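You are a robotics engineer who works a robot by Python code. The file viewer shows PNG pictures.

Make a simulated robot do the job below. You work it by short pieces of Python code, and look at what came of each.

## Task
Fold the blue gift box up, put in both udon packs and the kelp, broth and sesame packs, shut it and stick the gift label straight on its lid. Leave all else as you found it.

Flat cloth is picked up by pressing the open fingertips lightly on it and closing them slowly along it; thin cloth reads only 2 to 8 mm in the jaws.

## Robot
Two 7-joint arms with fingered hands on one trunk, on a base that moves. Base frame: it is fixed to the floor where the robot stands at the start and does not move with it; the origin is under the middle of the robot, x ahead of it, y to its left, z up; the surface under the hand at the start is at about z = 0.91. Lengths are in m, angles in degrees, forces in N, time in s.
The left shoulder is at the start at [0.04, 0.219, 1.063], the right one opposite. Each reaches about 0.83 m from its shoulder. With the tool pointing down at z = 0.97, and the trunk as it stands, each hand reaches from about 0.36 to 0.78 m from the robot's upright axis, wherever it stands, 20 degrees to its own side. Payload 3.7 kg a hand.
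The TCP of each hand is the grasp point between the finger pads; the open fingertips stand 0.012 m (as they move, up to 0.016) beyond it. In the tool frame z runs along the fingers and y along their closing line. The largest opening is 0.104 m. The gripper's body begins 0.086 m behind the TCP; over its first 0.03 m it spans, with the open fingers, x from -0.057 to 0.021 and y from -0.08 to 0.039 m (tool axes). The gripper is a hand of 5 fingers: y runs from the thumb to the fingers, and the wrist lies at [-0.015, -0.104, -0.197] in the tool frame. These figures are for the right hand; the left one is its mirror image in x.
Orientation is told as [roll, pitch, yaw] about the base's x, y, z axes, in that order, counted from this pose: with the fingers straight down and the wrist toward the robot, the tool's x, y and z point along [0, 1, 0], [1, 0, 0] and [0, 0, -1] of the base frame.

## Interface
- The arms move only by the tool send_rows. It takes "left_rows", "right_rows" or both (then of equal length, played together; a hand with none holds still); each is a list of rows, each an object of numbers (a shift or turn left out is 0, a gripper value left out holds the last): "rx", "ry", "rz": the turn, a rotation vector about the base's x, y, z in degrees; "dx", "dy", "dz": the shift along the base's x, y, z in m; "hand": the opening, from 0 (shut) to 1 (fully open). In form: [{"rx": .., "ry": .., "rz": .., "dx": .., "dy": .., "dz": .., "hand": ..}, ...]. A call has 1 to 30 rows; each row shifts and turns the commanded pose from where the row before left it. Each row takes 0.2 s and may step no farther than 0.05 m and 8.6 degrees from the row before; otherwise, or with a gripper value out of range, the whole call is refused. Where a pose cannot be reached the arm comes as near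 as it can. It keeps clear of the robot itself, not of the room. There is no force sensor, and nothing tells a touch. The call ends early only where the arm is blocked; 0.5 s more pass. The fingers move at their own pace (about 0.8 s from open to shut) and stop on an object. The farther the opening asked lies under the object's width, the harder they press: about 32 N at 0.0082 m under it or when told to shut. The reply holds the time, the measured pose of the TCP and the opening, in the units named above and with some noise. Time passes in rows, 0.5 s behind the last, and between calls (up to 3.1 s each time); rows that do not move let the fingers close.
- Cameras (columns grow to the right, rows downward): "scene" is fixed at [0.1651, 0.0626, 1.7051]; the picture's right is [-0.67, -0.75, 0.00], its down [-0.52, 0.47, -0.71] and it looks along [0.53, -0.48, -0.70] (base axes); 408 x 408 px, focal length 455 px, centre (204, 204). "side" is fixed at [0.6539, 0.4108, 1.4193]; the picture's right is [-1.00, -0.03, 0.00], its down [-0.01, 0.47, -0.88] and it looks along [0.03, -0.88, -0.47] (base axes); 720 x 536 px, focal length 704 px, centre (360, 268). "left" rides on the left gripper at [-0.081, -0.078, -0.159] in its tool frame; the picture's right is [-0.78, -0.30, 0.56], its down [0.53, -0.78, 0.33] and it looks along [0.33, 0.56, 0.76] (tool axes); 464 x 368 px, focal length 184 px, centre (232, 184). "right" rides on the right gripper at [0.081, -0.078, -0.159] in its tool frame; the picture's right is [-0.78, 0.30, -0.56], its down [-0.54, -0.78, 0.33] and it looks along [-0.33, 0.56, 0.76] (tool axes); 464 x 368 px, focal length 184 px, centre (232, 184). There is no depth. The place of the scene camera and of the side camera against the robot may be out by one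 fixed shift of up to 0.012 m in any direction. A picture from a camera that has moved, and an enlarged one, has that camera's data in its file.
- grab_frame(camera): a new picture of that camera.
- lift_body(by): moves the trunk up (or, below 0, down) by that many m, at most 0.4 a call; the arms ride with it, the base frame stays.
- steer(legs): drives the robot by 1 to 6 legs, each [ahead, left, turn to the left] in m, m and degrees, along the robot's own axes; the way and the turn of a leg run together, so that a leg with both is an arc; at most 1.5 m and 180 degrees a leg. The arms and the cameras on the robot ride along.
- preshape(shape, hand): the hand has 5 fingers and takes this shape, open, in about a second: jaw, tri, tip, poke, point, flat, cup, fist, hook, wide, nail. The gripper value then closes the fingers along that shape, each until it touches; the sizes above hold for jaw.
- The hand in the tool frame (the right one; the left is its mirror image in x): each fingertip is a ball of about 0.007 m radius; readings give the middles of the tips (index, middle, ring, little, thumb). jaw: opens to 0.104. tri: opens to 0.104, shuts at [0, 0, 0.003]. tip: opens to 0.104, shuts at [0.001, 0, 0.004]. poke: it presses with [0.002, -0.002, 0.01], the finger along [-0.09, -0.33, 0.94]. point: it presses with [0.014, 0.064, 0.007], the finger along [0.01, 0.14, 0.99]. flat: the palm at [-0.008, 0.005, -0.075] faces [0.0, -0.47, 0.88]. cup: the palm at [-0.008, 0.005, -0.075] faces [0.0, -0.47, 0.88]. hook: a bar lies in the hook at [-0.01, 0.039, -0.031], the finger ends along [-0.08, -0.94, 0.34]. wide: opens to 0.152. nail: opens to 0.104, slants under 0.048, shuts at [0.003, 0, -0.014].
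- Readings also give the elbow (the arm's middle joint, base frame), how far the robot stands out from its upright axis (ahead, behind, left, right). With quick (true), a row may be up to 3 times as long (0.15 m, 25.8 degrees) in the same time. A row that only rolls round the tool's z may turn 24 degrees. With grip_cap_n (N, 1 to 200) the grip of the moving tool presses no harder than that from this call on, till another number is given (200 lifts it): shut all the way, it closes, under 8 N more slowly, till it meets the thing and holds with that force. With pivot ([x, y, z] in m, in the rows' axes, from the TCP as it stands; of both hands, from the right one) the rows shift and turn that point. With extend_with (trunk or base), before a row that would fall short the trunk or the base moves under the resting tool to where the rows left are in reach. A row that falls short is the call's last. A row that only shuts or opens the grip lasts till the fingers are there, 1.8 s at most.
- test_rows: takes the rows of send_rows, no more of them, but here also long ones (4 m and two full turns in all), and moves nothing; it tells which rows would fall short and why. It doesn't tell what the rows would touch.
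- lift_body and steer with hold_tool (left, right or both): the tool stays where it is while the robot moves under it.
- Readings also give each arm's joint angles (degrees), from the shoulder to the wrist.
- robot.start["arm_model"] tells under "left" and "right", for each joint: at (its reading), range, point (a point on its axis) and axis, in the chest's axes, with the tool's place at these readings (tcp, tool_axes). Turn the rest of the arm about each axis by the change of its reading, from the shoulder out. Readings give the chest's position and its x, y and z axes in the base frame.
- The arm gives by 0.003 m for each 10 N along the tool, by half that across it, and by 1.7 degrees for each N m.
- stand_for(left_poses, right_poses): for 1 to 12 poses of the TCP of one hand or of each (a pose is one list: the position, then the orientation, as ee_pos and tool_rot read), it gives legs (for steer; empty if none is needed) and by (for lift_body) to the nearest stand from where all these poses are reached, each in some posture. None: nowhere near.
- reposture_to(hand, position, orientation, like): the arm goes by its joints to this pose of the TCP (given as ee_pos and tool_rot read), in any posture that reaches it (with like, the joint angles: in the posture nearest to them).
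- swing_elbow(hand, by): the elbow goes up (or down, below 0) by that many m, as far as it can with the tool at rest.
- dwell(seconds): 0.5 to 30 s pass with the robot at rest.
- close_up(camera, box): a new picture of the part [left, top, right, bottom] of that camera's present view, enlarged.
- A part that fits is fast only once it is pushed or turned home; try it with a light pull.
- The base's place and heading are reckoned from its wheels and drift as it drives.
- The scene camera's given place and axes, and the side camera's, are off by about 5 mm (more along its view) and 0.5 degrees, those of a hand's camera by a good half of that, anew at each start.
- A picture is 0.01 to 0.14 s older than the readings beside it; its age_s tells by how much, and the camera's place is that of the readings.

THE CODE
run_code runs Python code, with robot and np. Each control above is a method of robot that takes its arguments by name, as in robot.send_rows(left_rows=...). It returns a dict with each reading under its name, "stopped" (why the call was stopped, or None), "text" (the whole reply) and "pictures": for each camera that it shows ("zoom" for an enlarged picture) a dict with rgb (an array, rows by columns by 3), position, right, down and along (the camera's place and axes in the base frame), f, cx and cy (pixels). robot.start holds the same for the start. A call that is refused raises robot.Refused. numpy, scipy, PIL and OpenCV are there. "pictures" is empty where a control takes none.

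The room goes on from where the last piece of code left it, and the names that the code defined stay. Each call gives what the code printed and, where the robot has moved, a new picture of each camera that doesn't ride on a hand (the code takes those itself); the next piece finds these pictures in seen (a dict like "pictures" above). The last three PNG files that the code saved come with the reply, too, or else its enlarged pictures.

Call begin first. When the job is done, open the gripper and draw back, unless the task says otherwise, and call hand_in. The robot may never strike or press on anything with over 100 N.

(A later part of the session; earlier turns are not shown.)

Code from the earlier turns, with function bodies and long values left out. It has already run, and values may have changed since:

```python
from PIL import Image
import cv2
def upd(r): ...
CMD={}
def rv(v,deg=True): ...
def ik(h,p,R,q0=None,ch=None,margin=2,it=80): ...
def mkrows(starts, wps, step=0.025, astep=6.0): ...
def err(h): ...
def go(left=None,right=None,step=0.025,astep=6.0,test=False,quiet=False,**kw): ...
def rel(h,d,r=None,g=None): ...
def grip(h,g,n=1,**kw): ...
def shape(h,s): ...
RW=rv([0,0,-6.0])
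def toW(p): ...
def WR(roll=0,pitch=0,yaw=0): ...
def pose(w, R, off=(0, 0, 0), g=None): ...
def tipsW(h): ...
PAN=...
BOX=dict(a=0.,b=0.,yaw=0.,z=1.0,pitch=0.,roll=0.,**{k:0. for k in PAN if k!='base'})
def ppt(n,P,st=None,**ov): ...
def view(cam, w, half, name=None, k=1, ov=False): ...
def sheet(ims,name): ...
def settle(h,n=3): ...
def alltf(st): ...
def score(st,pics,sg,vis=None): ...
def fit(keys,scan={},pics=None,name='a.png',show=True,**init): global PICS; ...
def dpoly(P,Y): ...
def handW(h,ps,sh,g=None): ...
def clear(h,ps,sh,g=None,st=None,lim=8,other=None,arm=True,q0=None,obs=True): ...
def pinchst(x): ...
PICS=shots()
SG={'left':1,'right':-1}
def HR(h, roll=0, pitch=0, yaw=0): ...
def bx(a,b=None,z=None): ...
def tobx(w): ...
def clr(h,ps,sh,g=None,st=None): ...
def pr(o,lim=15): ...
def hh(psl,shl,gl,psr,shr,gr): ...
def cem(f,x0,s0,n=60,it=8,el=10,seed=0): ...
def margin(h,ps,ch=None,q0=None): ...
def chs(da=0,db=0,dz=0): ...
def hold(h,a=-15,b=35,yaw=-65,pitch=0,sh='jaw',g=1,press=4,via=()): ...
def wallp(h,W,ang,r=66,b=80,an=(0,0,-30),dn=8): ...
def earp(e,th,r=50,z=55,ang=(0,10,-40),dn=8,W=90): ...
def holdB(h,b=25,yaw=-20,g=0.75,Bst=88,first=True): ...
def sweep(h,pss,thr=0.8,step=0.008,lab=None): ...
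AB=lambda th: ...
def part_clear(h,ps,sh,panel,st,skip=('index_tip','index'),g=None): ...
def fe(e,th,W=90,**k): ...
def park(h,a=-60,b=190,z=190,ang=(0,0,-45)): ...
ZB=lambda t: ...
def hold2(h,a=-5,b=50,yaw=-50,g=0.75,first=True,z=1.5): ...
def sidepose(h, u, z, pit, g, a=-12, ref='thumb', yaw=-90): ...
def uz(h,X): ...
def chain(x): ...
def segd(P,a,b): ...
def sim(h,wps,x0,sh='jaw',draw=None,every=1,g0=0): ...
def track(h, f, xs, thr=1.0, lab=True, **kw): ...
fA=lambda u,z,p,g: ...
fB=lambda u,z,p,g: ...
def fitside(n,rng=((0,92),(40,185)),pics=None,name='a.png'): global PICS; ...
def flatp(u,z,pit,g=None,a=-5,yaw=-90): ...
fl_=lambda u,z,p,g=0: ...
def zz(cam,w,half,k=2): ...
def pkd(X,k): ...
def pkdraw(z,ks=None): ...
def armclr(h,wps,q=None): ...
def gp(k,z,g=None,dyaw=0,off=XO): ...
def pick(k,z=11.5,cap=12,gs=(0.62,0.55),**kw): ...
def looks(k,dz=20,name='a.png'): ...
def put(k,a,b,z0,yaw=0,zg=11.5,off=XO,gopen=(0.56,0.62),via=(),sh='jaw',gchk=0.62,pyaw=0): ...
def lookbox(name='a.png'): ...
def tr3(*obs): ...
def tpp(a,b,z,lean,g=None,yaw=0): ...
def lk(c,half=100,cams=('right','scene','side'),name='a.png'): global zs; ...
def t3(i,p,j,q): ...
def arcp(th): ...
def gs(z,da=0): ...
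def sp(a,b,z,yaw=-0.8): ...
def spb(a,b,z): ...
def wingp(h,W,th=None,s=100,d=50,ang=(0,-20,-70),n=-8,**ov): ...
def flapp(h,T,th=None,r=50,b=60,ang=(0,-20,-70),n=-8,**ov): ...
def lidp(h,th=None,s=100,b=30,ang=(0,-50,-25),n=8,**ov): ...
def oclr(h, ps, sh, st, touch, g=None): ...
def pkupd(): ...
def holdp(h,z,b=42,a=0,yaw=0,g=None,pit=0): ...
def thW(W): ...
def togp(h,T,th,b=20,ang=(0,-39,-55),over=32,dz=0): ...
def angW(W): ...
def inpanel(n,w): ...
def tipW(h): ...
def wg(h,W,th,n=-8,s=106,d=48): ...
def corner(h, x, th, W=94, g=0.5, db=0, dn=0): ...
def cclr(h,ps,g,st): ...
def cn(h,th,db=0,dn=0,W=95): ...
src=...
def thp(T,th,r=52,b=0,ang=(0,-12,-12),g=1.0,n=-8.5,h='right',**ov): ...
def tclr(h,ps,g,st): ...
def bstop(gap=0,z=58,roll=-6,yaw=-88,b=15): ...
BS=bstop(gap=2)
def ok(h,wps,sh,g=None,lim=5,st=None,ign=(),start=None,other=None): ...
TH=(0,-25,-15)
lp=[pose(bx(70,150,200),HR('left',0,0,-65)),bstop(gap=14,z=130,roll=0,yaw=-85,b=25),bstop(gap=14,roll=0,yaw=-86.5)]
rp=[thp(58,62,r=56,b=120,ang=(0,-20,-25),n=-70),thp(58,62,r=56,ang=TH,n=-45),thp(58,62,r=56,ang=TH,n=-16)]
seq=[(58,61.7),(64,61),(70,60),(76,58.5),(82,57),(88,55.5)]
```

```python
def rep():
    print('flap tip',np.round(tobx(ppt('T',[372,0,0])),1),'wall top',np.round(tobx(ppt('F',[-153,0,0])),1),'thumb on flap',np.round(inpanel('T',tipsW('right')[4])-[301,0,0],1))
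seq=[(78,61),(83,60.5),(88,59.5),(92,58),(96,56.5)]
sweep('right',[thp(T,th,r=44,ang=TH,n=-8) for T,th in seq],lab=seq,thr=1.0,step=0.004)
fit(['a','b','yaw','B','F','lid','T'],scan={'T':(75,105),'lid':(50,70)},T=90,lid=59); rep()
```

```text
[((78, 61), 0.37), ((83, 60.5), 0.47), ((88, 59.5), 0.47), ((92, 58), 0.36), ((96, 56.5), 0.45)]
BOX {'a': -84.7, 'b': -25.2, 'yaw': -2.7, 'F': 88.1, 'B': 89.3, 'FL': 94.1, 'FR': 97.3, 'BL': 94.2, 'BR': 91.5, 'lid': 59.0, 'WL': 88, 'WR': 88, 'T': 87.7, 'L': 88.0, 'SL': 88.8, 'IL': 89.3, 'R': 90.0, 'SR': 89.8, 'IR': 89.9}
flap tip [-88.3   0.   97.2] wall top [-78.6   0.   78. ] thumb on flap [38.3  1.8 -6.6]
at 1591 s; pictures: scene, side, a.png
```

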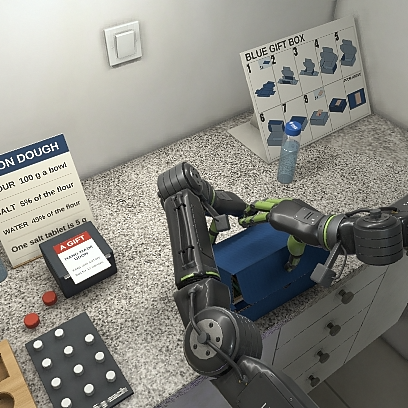

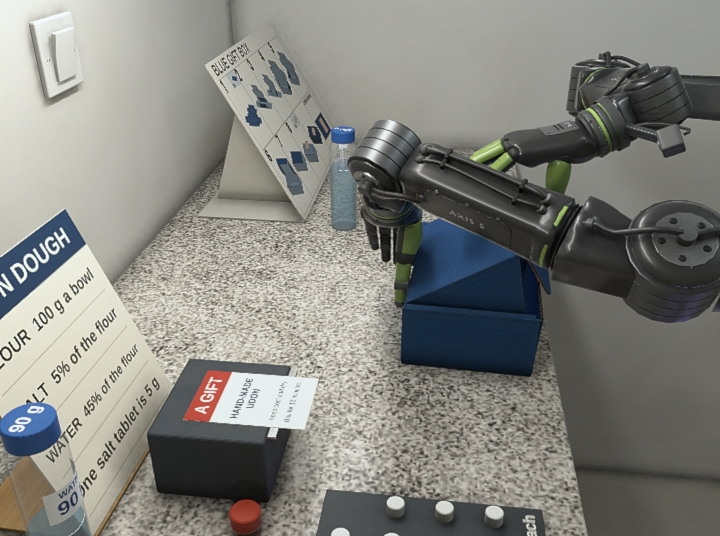

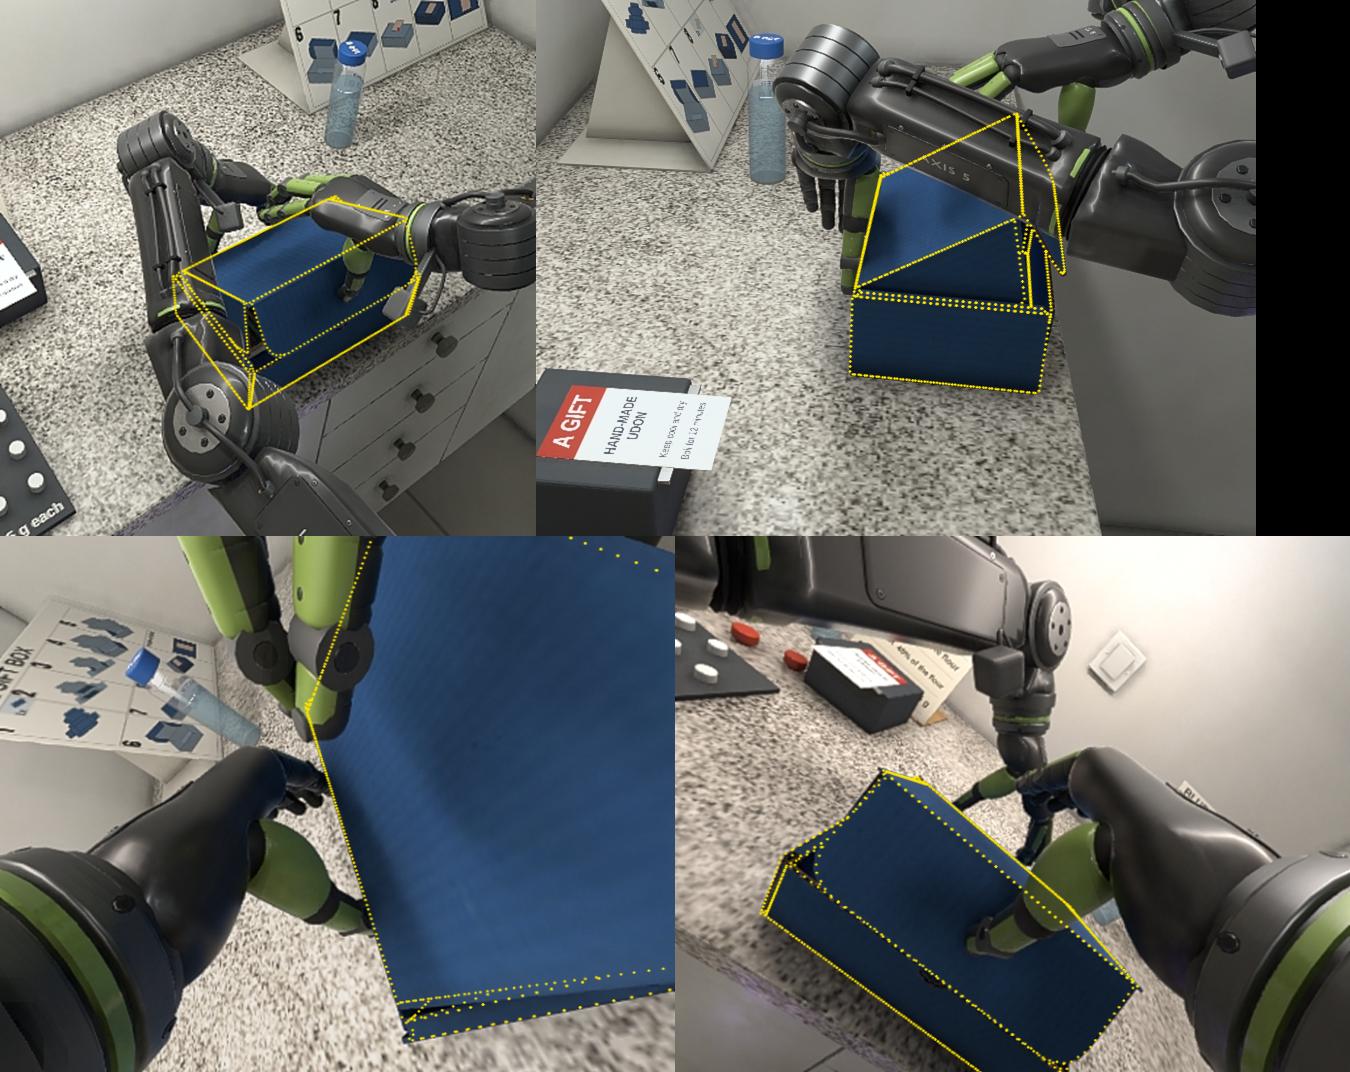

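```python
def relp(T,th,r,ref):
    d=thp(T,th,r=r,ang=TH)[0]-thp(ref[0],ref[1],r=r,ang=TH)[0]; return (ref[2][0]+d,ref[2][1])
ref=(BOX['T'],BOX['lid'],CMD['right'])
seq=[(93,59),(99,59),(106,59)]
sweep('right',[relp(T,th,38,ref) for T,th in seq],lab=seq,thr=1.2,step=0.004)
fit(['a','b','yaw','B','F','lid','T'],scan={'T':(90,115),'lid':(50,70)},T=104,lid=59); rep()
```

```text
[((93, 59), 0.36), ((99, 59), 0.41), ((106, 59), 0.41)]
BOX {'a': -83.7, 'b': -25.2, 'yaw': -2.7, 'F': 89.1, 'B': 89.9, 'FL': 94.1, 'FR': 97.3, 'BL': 94.2, 'BR': 91.5, 'lid': 59.0, 'WL': 88, 'WR': 88, 'T': 106.6, 'L': 88.0, 'SL': 88.8, 'IL': 89.3, 'R': 90.0, 'SR': 89.8, 'IR': 89.9}
flap tip [-68.   0.  86.] wall top [-77.2   0.   78. ] thumb on flap [35.6  0.7 -8.2]
at 1597 s; pictures: scene, side, a.png
```

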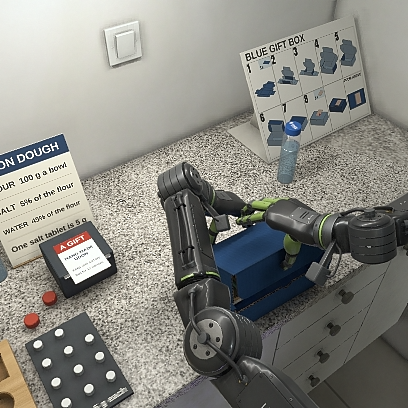

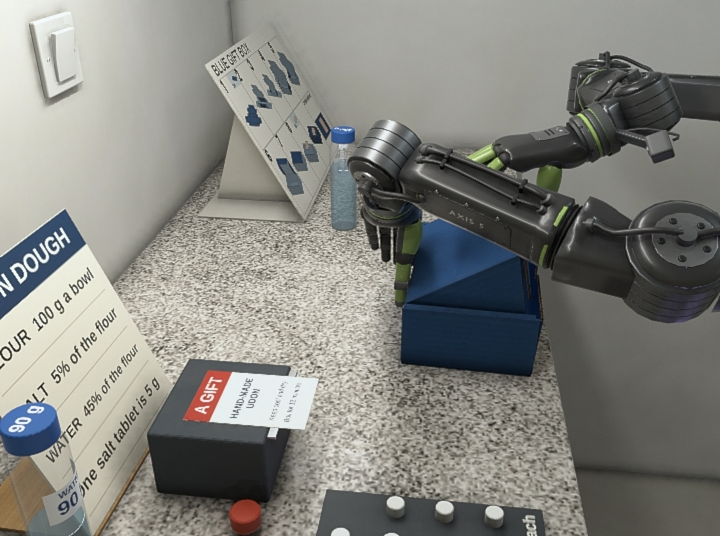

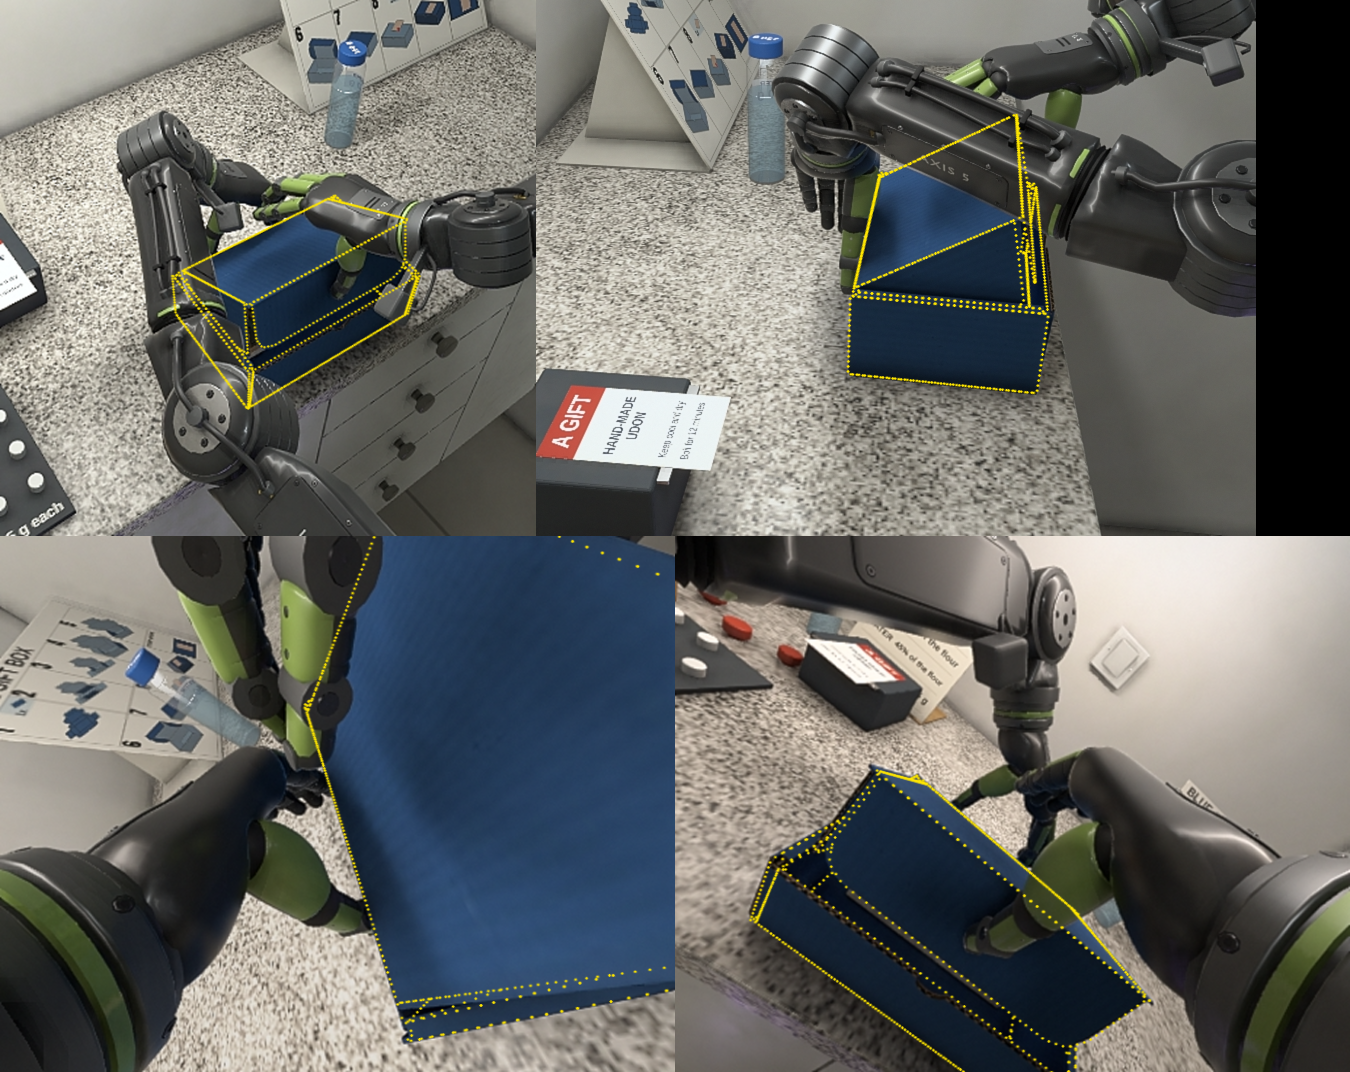

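```python
ref=(BOX['T'],BOX['lid'],CMD['right'])
seq=[(106.5,62),(106,65),(104.5,68),(103,71)]
sweep('right',[relp(T,th,36,ref) for T,th in seq],lab=seq,thr=1.2,step=0.004)
fit(['a','b','yaw','B','F','lid','T'],scan={'lid':(58,76),'T':(90,115)},T=103,lid=70); rep()
```

```text
[((106.5, 62), 0.46), ((106, 65), 0.47), ((104.5, 68), 0.44), ((103, 71), 0.41)]
BOX {'a': -83.9, 'b': -25.4, 'yaw': -2.6, 'F': 88.9, 'B': 89.8, 'FL': 94.1, 'FR': 97.3, 'BL': 94.2, 'BR': 91.5, 'lid': 65.3, 'WL': 88, 'WR': 88, 'T': 103.4, 'L': 88.0, 'SL': 88.8, 'IL': 89.3, 'R': 90.0, 'SR': 89.8, 'IR': 89.9}
flap tip [-71.6   0.   71.2] wall top [-77.5  -0.   78. ] thumb on flap [50.   2.3 -3. ]
at 1604 s; pictures: scene, side, a.png
```

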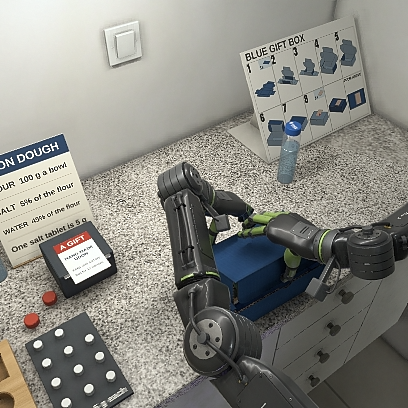

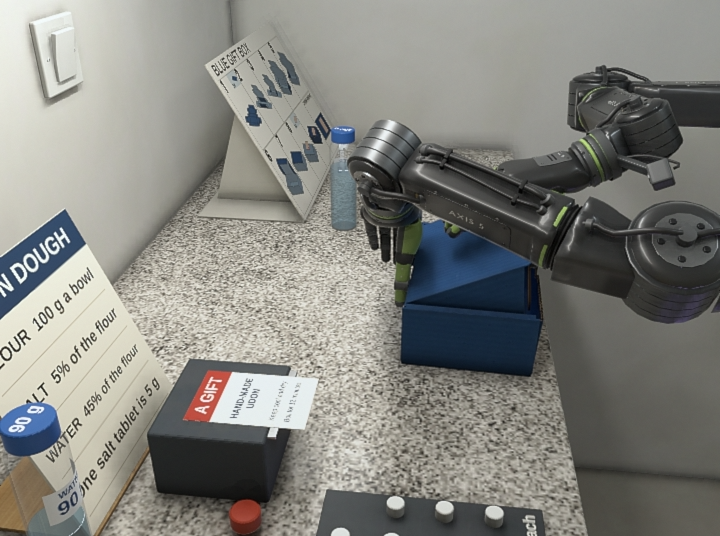

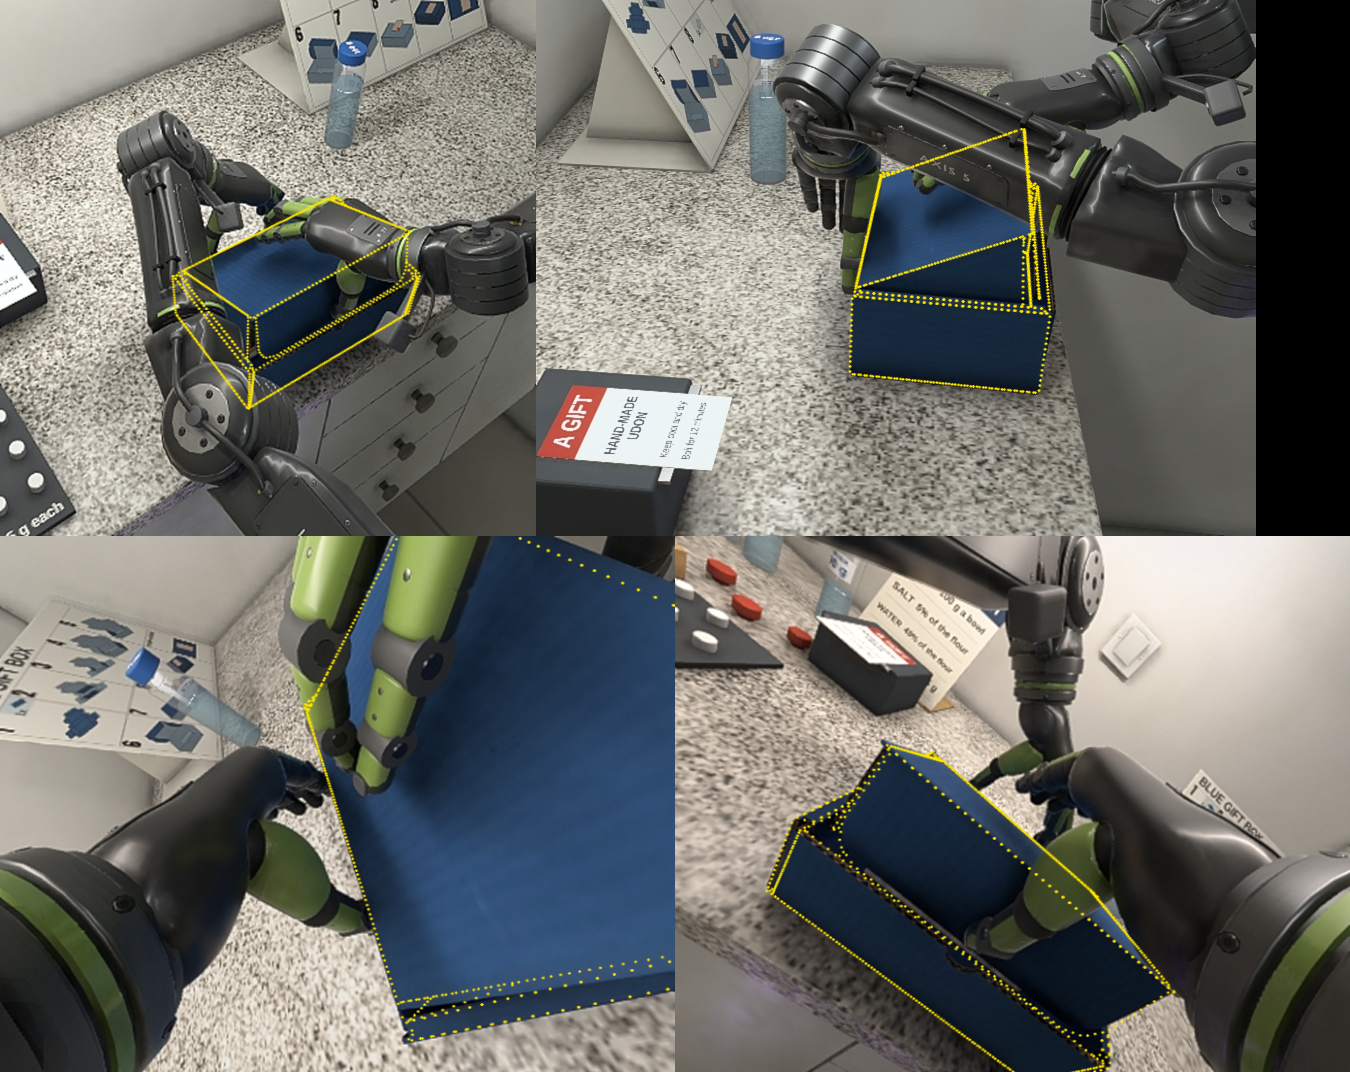

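```python
for T in (104,108,112,116): print(T,round(score(dict(BOX,T=T),PICS,1.0)),round(score(dict(BOX,T=T),PICS,2.5)))
fit(['B','lid','T'],pics=PICS,T=110,show=False); rep()
pA,RA=CMD['right']; TW=tobx(toW(pA+RA@np.array([0,-60,2.5])/1000)); print(TW,tobx(tipsW('right')[4]))
def thf(g,pit,da=0,dz=0): return pose(bx(TW+[da,0,dz]),HR('right',0,pit,-15),(0,-(52*g+7)-1,2.5),g)
for g,pit,da,dz,th,T in [(0.8,-28,0,0,65,110),(0.6,-35,0,0,65,110),(0.55,-32,-1,0,66,108),(0.55,-24,-3,0,71,104),(0.55,-16,-7,0,76,98),(0.55,-10,-12,0,80,95)]:
    ps=thf(g,pit,da,dz); print((g,pit,th),pr(clr('right',ps,'jaw',g,dict(lid=th,T=T)),25),round(margin('right',ps)[0]),hh(CMD['left'],'jaw',0.9,ps,'jaw',g))
```

```text
104 499 939
108 507 936
112 482 903
116 477 888
BOX {'a': -83.9, 'b': -25.4, 'yaw': -2.6, 'F': 88.9, 'B': 89.8, 'FL': 94.1, 'FR': 97.3, 'BL': 94.2, 'BR': 91.5, 'lid': 65.3, 'WL': 88, 'WR': 88, 'T': 110.0, 'L': 88.0, 'SL': 88.8, 'IL': 89.3, 'R': 90.0, 'SR': 89.8, 'IR': 89.9}
flap tip [-63.5  -0.   70. ] wall top [-77.5  -0.   78. ] thumb on flap [49.3  2.3 -8.7]
[-72.54343759  -0.13183764  87.65916886] [-70.33974544   2.3158995   92.39759756]
(0.8, -28, 65) {'F': (3, 'thumb_tip'), 'lid': (13, 'index_tip'), 'T': (1, 'thumb_tip')} 20 (45, 'palm', 'ring')
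(0.6, -35, 65) {'F': (3, 'thumb_tip'), 'lid': (2, 'index_tip'), 'T': (1, 'thumb_tip')} 15 (68, 'palm', 'ring')
(0.55, -32, 66) {'F': (2, 'thumb_tip'), 'lid': (-4, 'index_tip'), 'T': (0, 'thumb_tip')} 16 (70, 'palm', 'ring')
(0.55, -24, 71) {'F': (2, 'thumb_tip'), 'lid': (-2, 'index_tip'), 'T': (-1, 'thumb_tip')} 20 (66, 'palm', 'ring')
(0.55, -16, 76) {'F': (1, 'thumb_tip'), 'lid': (-3, 'index_tip'), 'T': (0, 'thumb_tip')} 24 (63, 'cam', 'palm')
(0.55, -10, 80) {'F': (3, 'thumb_tip'), 'lid': (-5, 'index_tip'), 'T': (5, 'thumb_tip')} 27 (61, 'cam', 'palm')
at 1604 s; pictures: none, as the robot has not moved
```

```python
seq=[(0.9,-27,0,0),(0.8,-29,0,0),(0.7,-32,0,0),(0.62,-34,0,0),(0.55,-33,-1,0),(0.55,-24,-3,0),(0.55,-16,-7,1),(0.55,-10,-12,1)]
sweep('right',[thf(*x) for x in seq],lab=seq,thr=1.8,step=0.005)
fit(['a','b','yaw','B','F','lid'],scan={'lid':(62,86)},T=98,lid=77); print(np.round(tobx(tipsW('right')),1))
```

```text
[((0.9, -27, 0, 0), 0.22), ((0.8, -29, 0, 0), 0.38), ((0.7, -32, 0, 0), 0.37), ((0.62, -34, 0, 0), 0.34), ((0.55, -33, -1, 0), 0.24), ((0.55, -24, -3, 0), 0.21), ((0.55, -16, -7, 1), 0.39), ((0.55, -10, -12, 1), 0.12)]
BOX {'a': -84.0, 'b': -25.7, 'yaw': -2.6, 'F': 88.9, 'B': 89.8, 'FL': 94.1, 'FR': 97.3, 'BL': 94.2, 'BR': 91.5, 'lid': 82.0, 'WL': 88, 'WR': 88, 'T': 98, 'L': 88.0, 'SL': 88.8, 'IL': 89.3, 'R': 90.0, 'SR': 89.8, 'IR': 89.9}
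[[-17.9  24.6 102. ]
 [-12.7   9.2 101.6]
 [ -7.8  -7.7 105.6]
 [ -5.2 -22.9 117.8]
 [-84.2   1.   89.9]]
at 1614 s; pictures: scene, side, a.png
```

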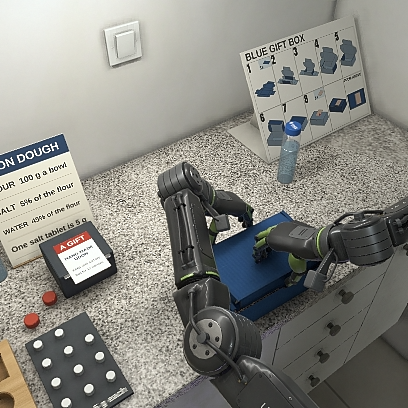

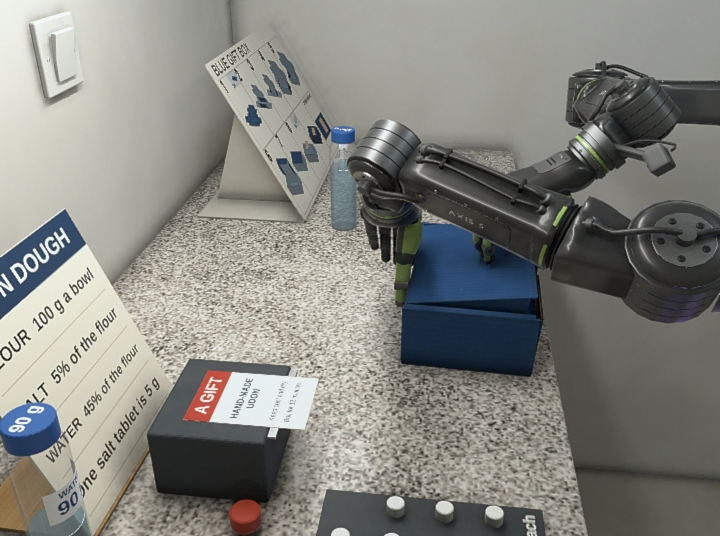

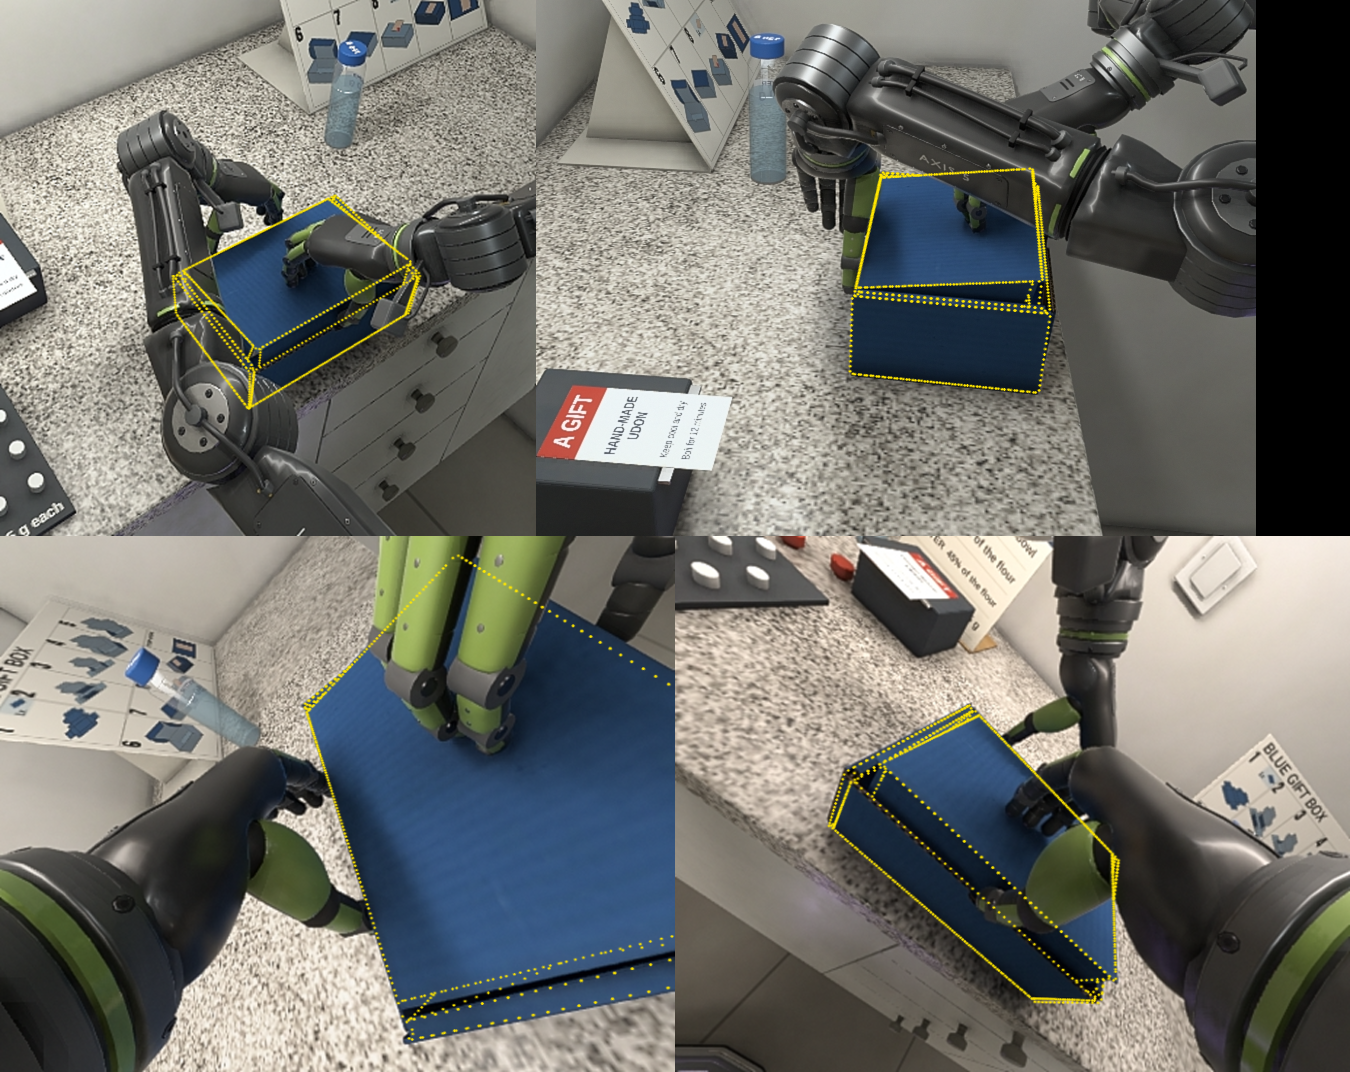

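```python
lp=[bstop(gap=16,roll=0,yaw=-87),bstop(gap=16,z=130,roll=0,yaw=-85,b=40),pose(bx(50,170,210),HR('left',0,0,-60)),park('left',-60,260,230,(0,0,-35))]
ok('left',lp[1:],'jaw',0.9,start=lp[0],other=(CMD['right'],'jaw',0.55))
go(left=lp,quiet=True,step=0.02)
Rb=RW@rv([0,0,BOX['yaw']]); pA,RA=CMD['right']
stp=[(-10,1),(-22,-1),(-25,-6),(-26,-11),(-26,-15),(-26,-18)]
sweep('right',[(pA+Rb@np.array([da,-0.008*1000*min(1,-da/22),dz])/1000,RA) for da,dz in stp],lab=stp,thr=1.3,step=0.005); print(np.round(tobx(tipsW('right')),1),err('right'))
fit(['a','b','yaw','B','F','lid'],scan={'lid':(80,96)},T=88,lid=90)
```

```text
path left {'B': (14, 'index'), 'lid': (14, 'index')} ik 0.2 (74, 'cam', 'palm')
[((-10, 1), 0.16), ((-22, -1), 0.06), ((-25, -6), 0.11), ((-26, -11), 0.06), ((-26, -15), 0.06), ((-26, -18), 0.11)]
[[ -45.6   17.5   84.7]
 [ -41.     2.    84.1]
 [ -36.5  -14.8   88.4]
 [ -33.9  -30.   100.6]
 [-113.1   -6.1   73.3]] (array([-2.7,  1.9,  2.8]), array([ 0. , -0.1, -0. ]))
BOX {'a': -84.0, 'b': -25.6, 'yaw': -2.7, 'F': 89.9, 'B': 91.8, 'FL': 94.1, 'FR': 97.3, 'BL': 94.2, 'BR': 91.5, 'lid': 89.2, 'WL': 88, 'WR': 88, 'T': 88, 'L': 88.0, 'SL': 88.8, 'IL': 89.3, 'R': 90.0, 'SR': 89.8, 'IR': 89.9}
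at 1625 s; pictures: scene, side, a.png
```

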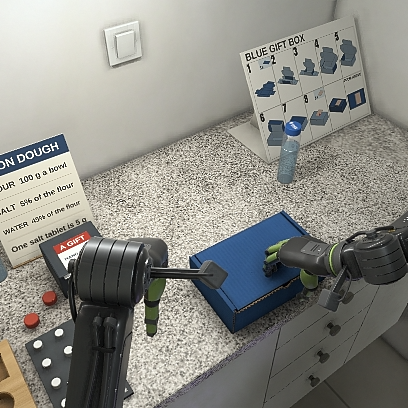

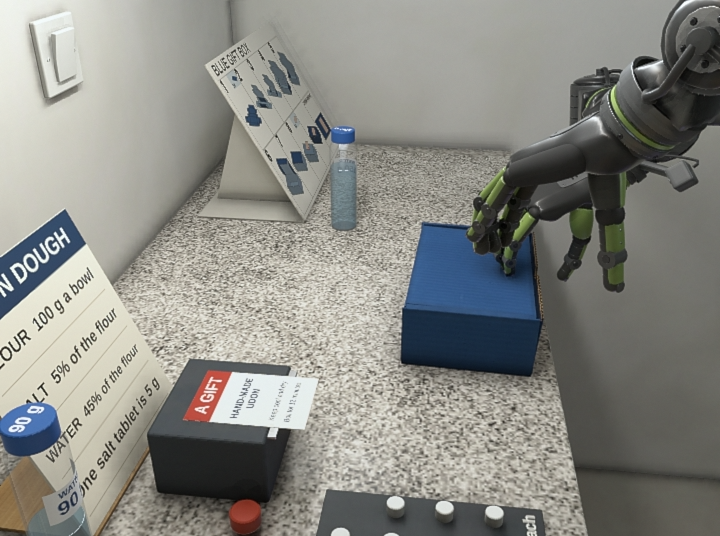

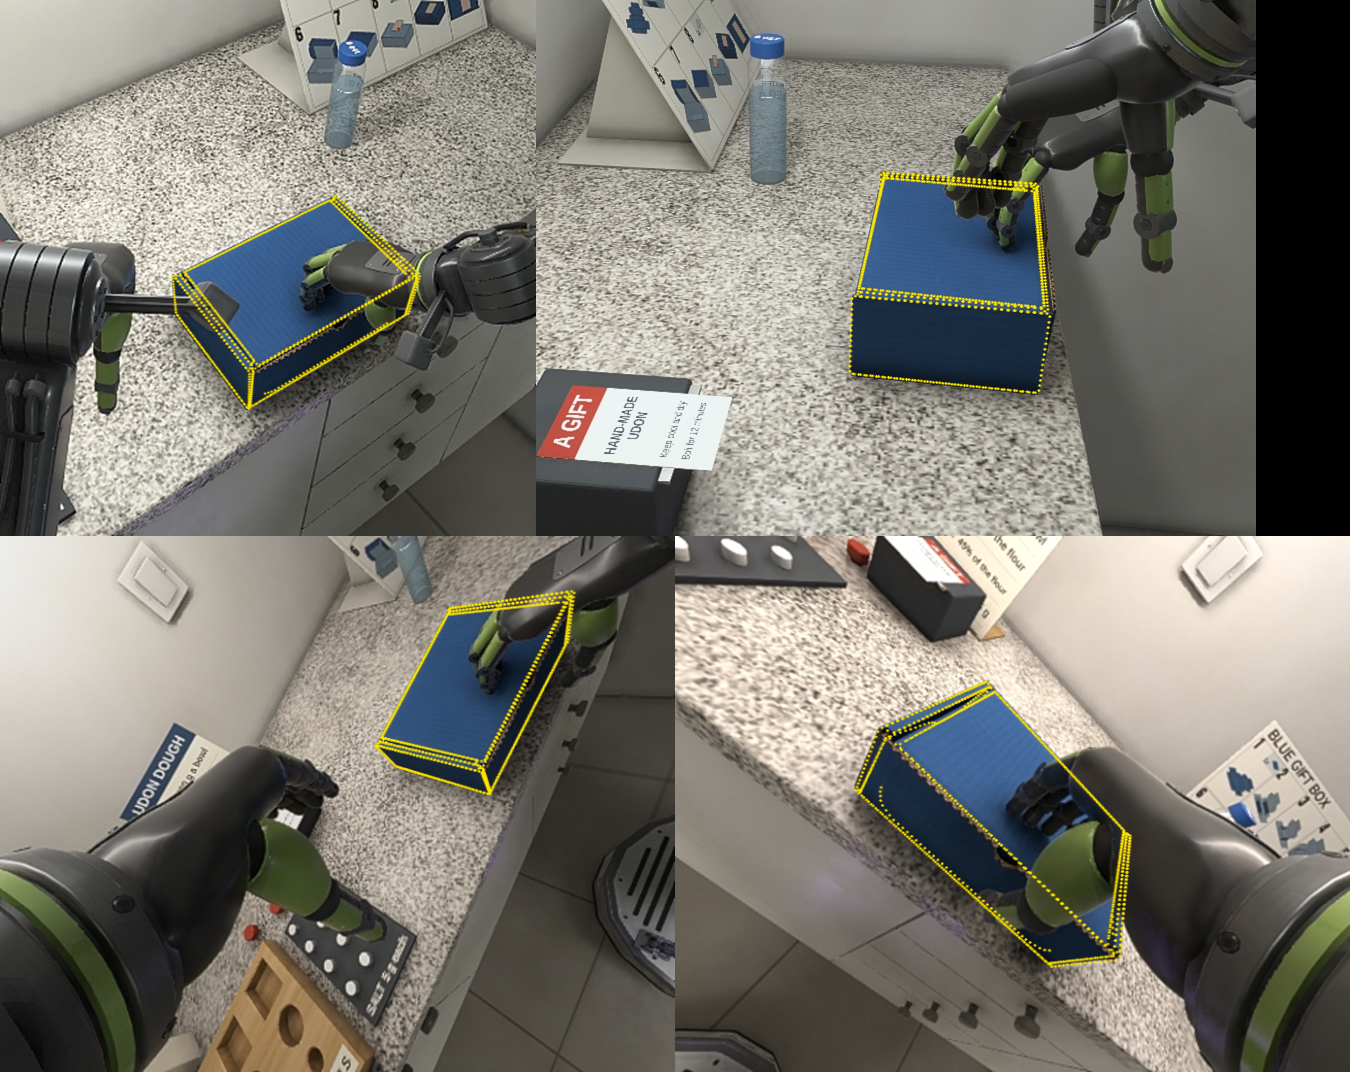

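```python
stp=[(-26,-20),(-26,-22),(-26,-24)]
sweep('right',[(pA+Rb@np.array([da,-8,dz])/1000,RA) for da,dz in stp],lab=stp,thr=0.6,step=0.005); print(np.round(tobx(tipsW('right'))[:2],1),err('right'))
upd(robot.dwell(seconds=10))
go(right=[rel('right',[0,0,0.012])],quiet=True,step=0.003); go(right=[rel('right',[0,0,0.05]),park('right',-60,190,190,(0,0,-35))],quiet=True)
upd(robot.dwell(seconds=3))
fit(['a','b','yaw','B','F','lid'],scan={'lid':(80,96)},T=88,lid=90,B=90)
lk(bx(0,0,60),150,cams=('side','right','scene'),name='c.png')
```

```text
LOAD [((-26, -20), 0.61)]
[[-45.5  17.4  85. ]
 [-40.9   1.9  84.5]] (array([-2.6,  2. ,  4.8]), array([-0. , -0.6,  0. ]))
BOX {'a': -83.6, 'b': -26.2, 'yaw': -2.6, 'F': 90.2, 'B': 92.0, 'FL': 94.1, 'FR': 97.3, 'BL': 94.2, 'BR': 91.5, 'lid': 88.4, 'WL': 88, 'WR': 88, 'T': 88, 'L': 88.0, 'SL': 88.8, 'IL': 89.3, 'R': 90.0, 'SR': 89.8, 'IR': 89.9}
at 1643 s; pictures: scene, side, a.png, c.png
```

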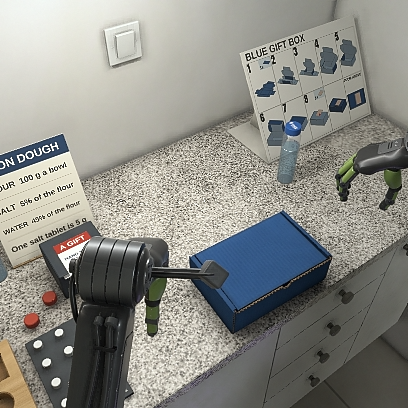

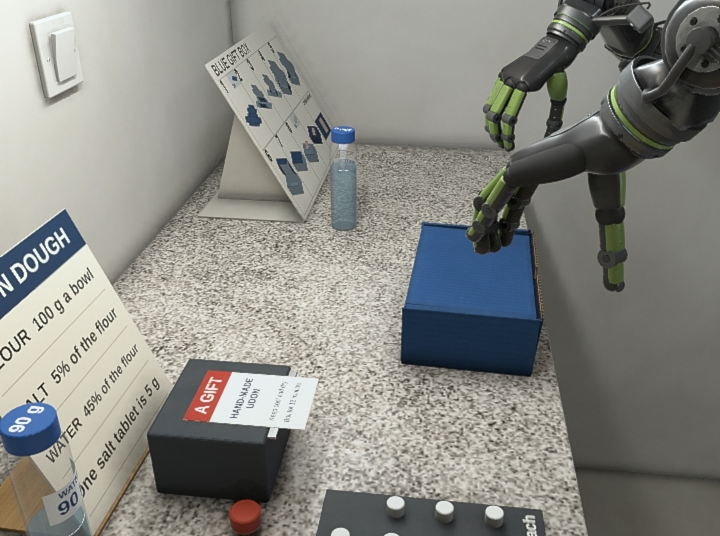

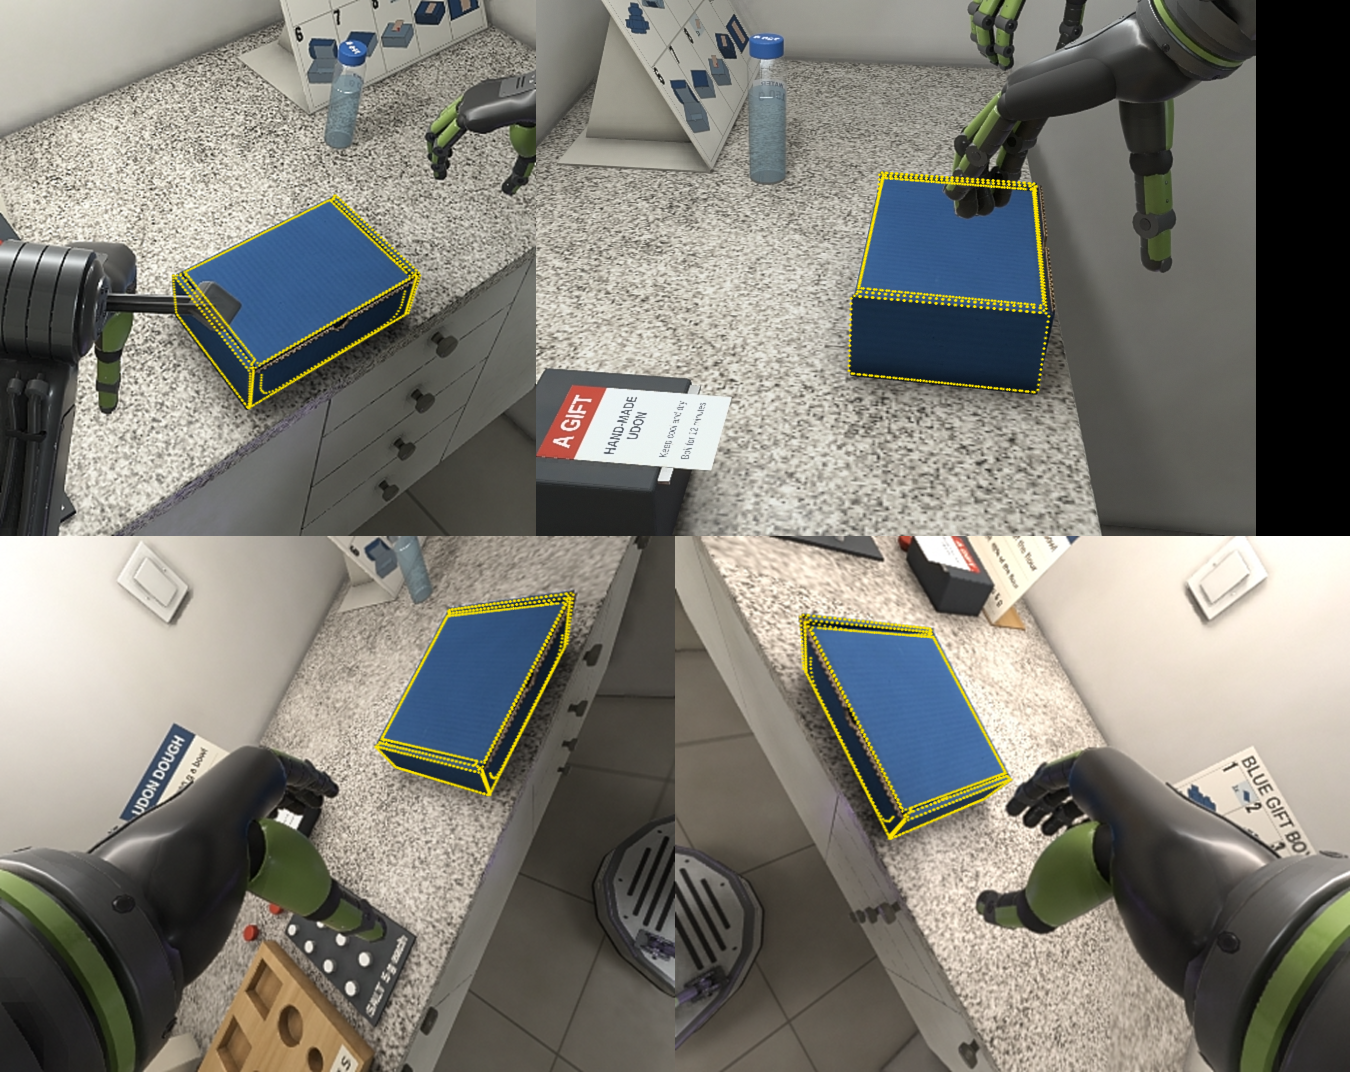

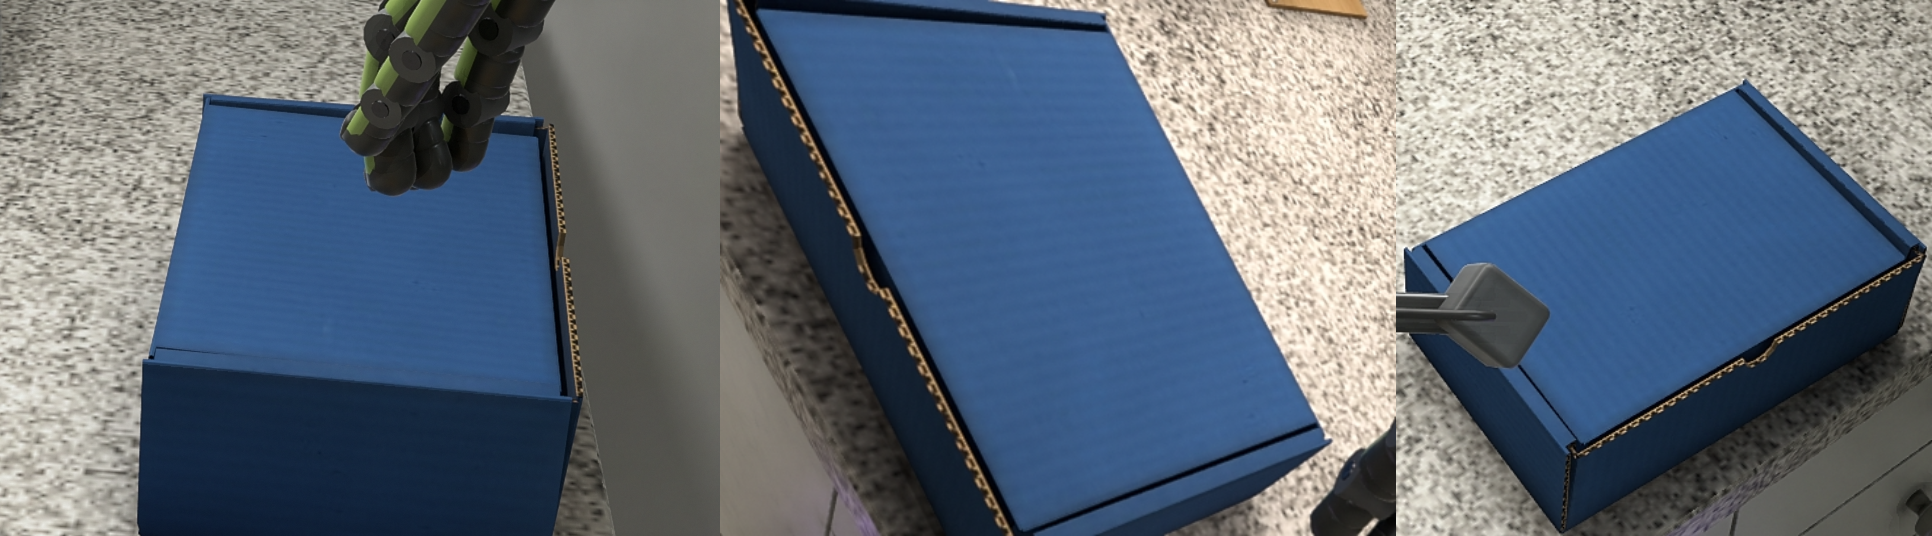

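```python
lp=[pose([-60,330,170],WR(0,-15,-5))]
ok('left',lp,'jaw',0.9,lim=30); go(left=lp,quiet=True); settle('left',3)
c=[110,266,72]
zs=[view('left',c,75,k=2),view('side',c,75),view('scene',c,85,k=2)]
sheet([zs[0]['im'],zs[2]['im']],'a.png'); Image.fromarray(cv2.resize(zs[1]['im'],None,fx=2,fy=2,interpolation=cv2.INTER_CUBIC)).save('b.png')
```

```text
path left {} ik 0.0
at 1647 s; pictures: scene, side, a.png, b.png
```

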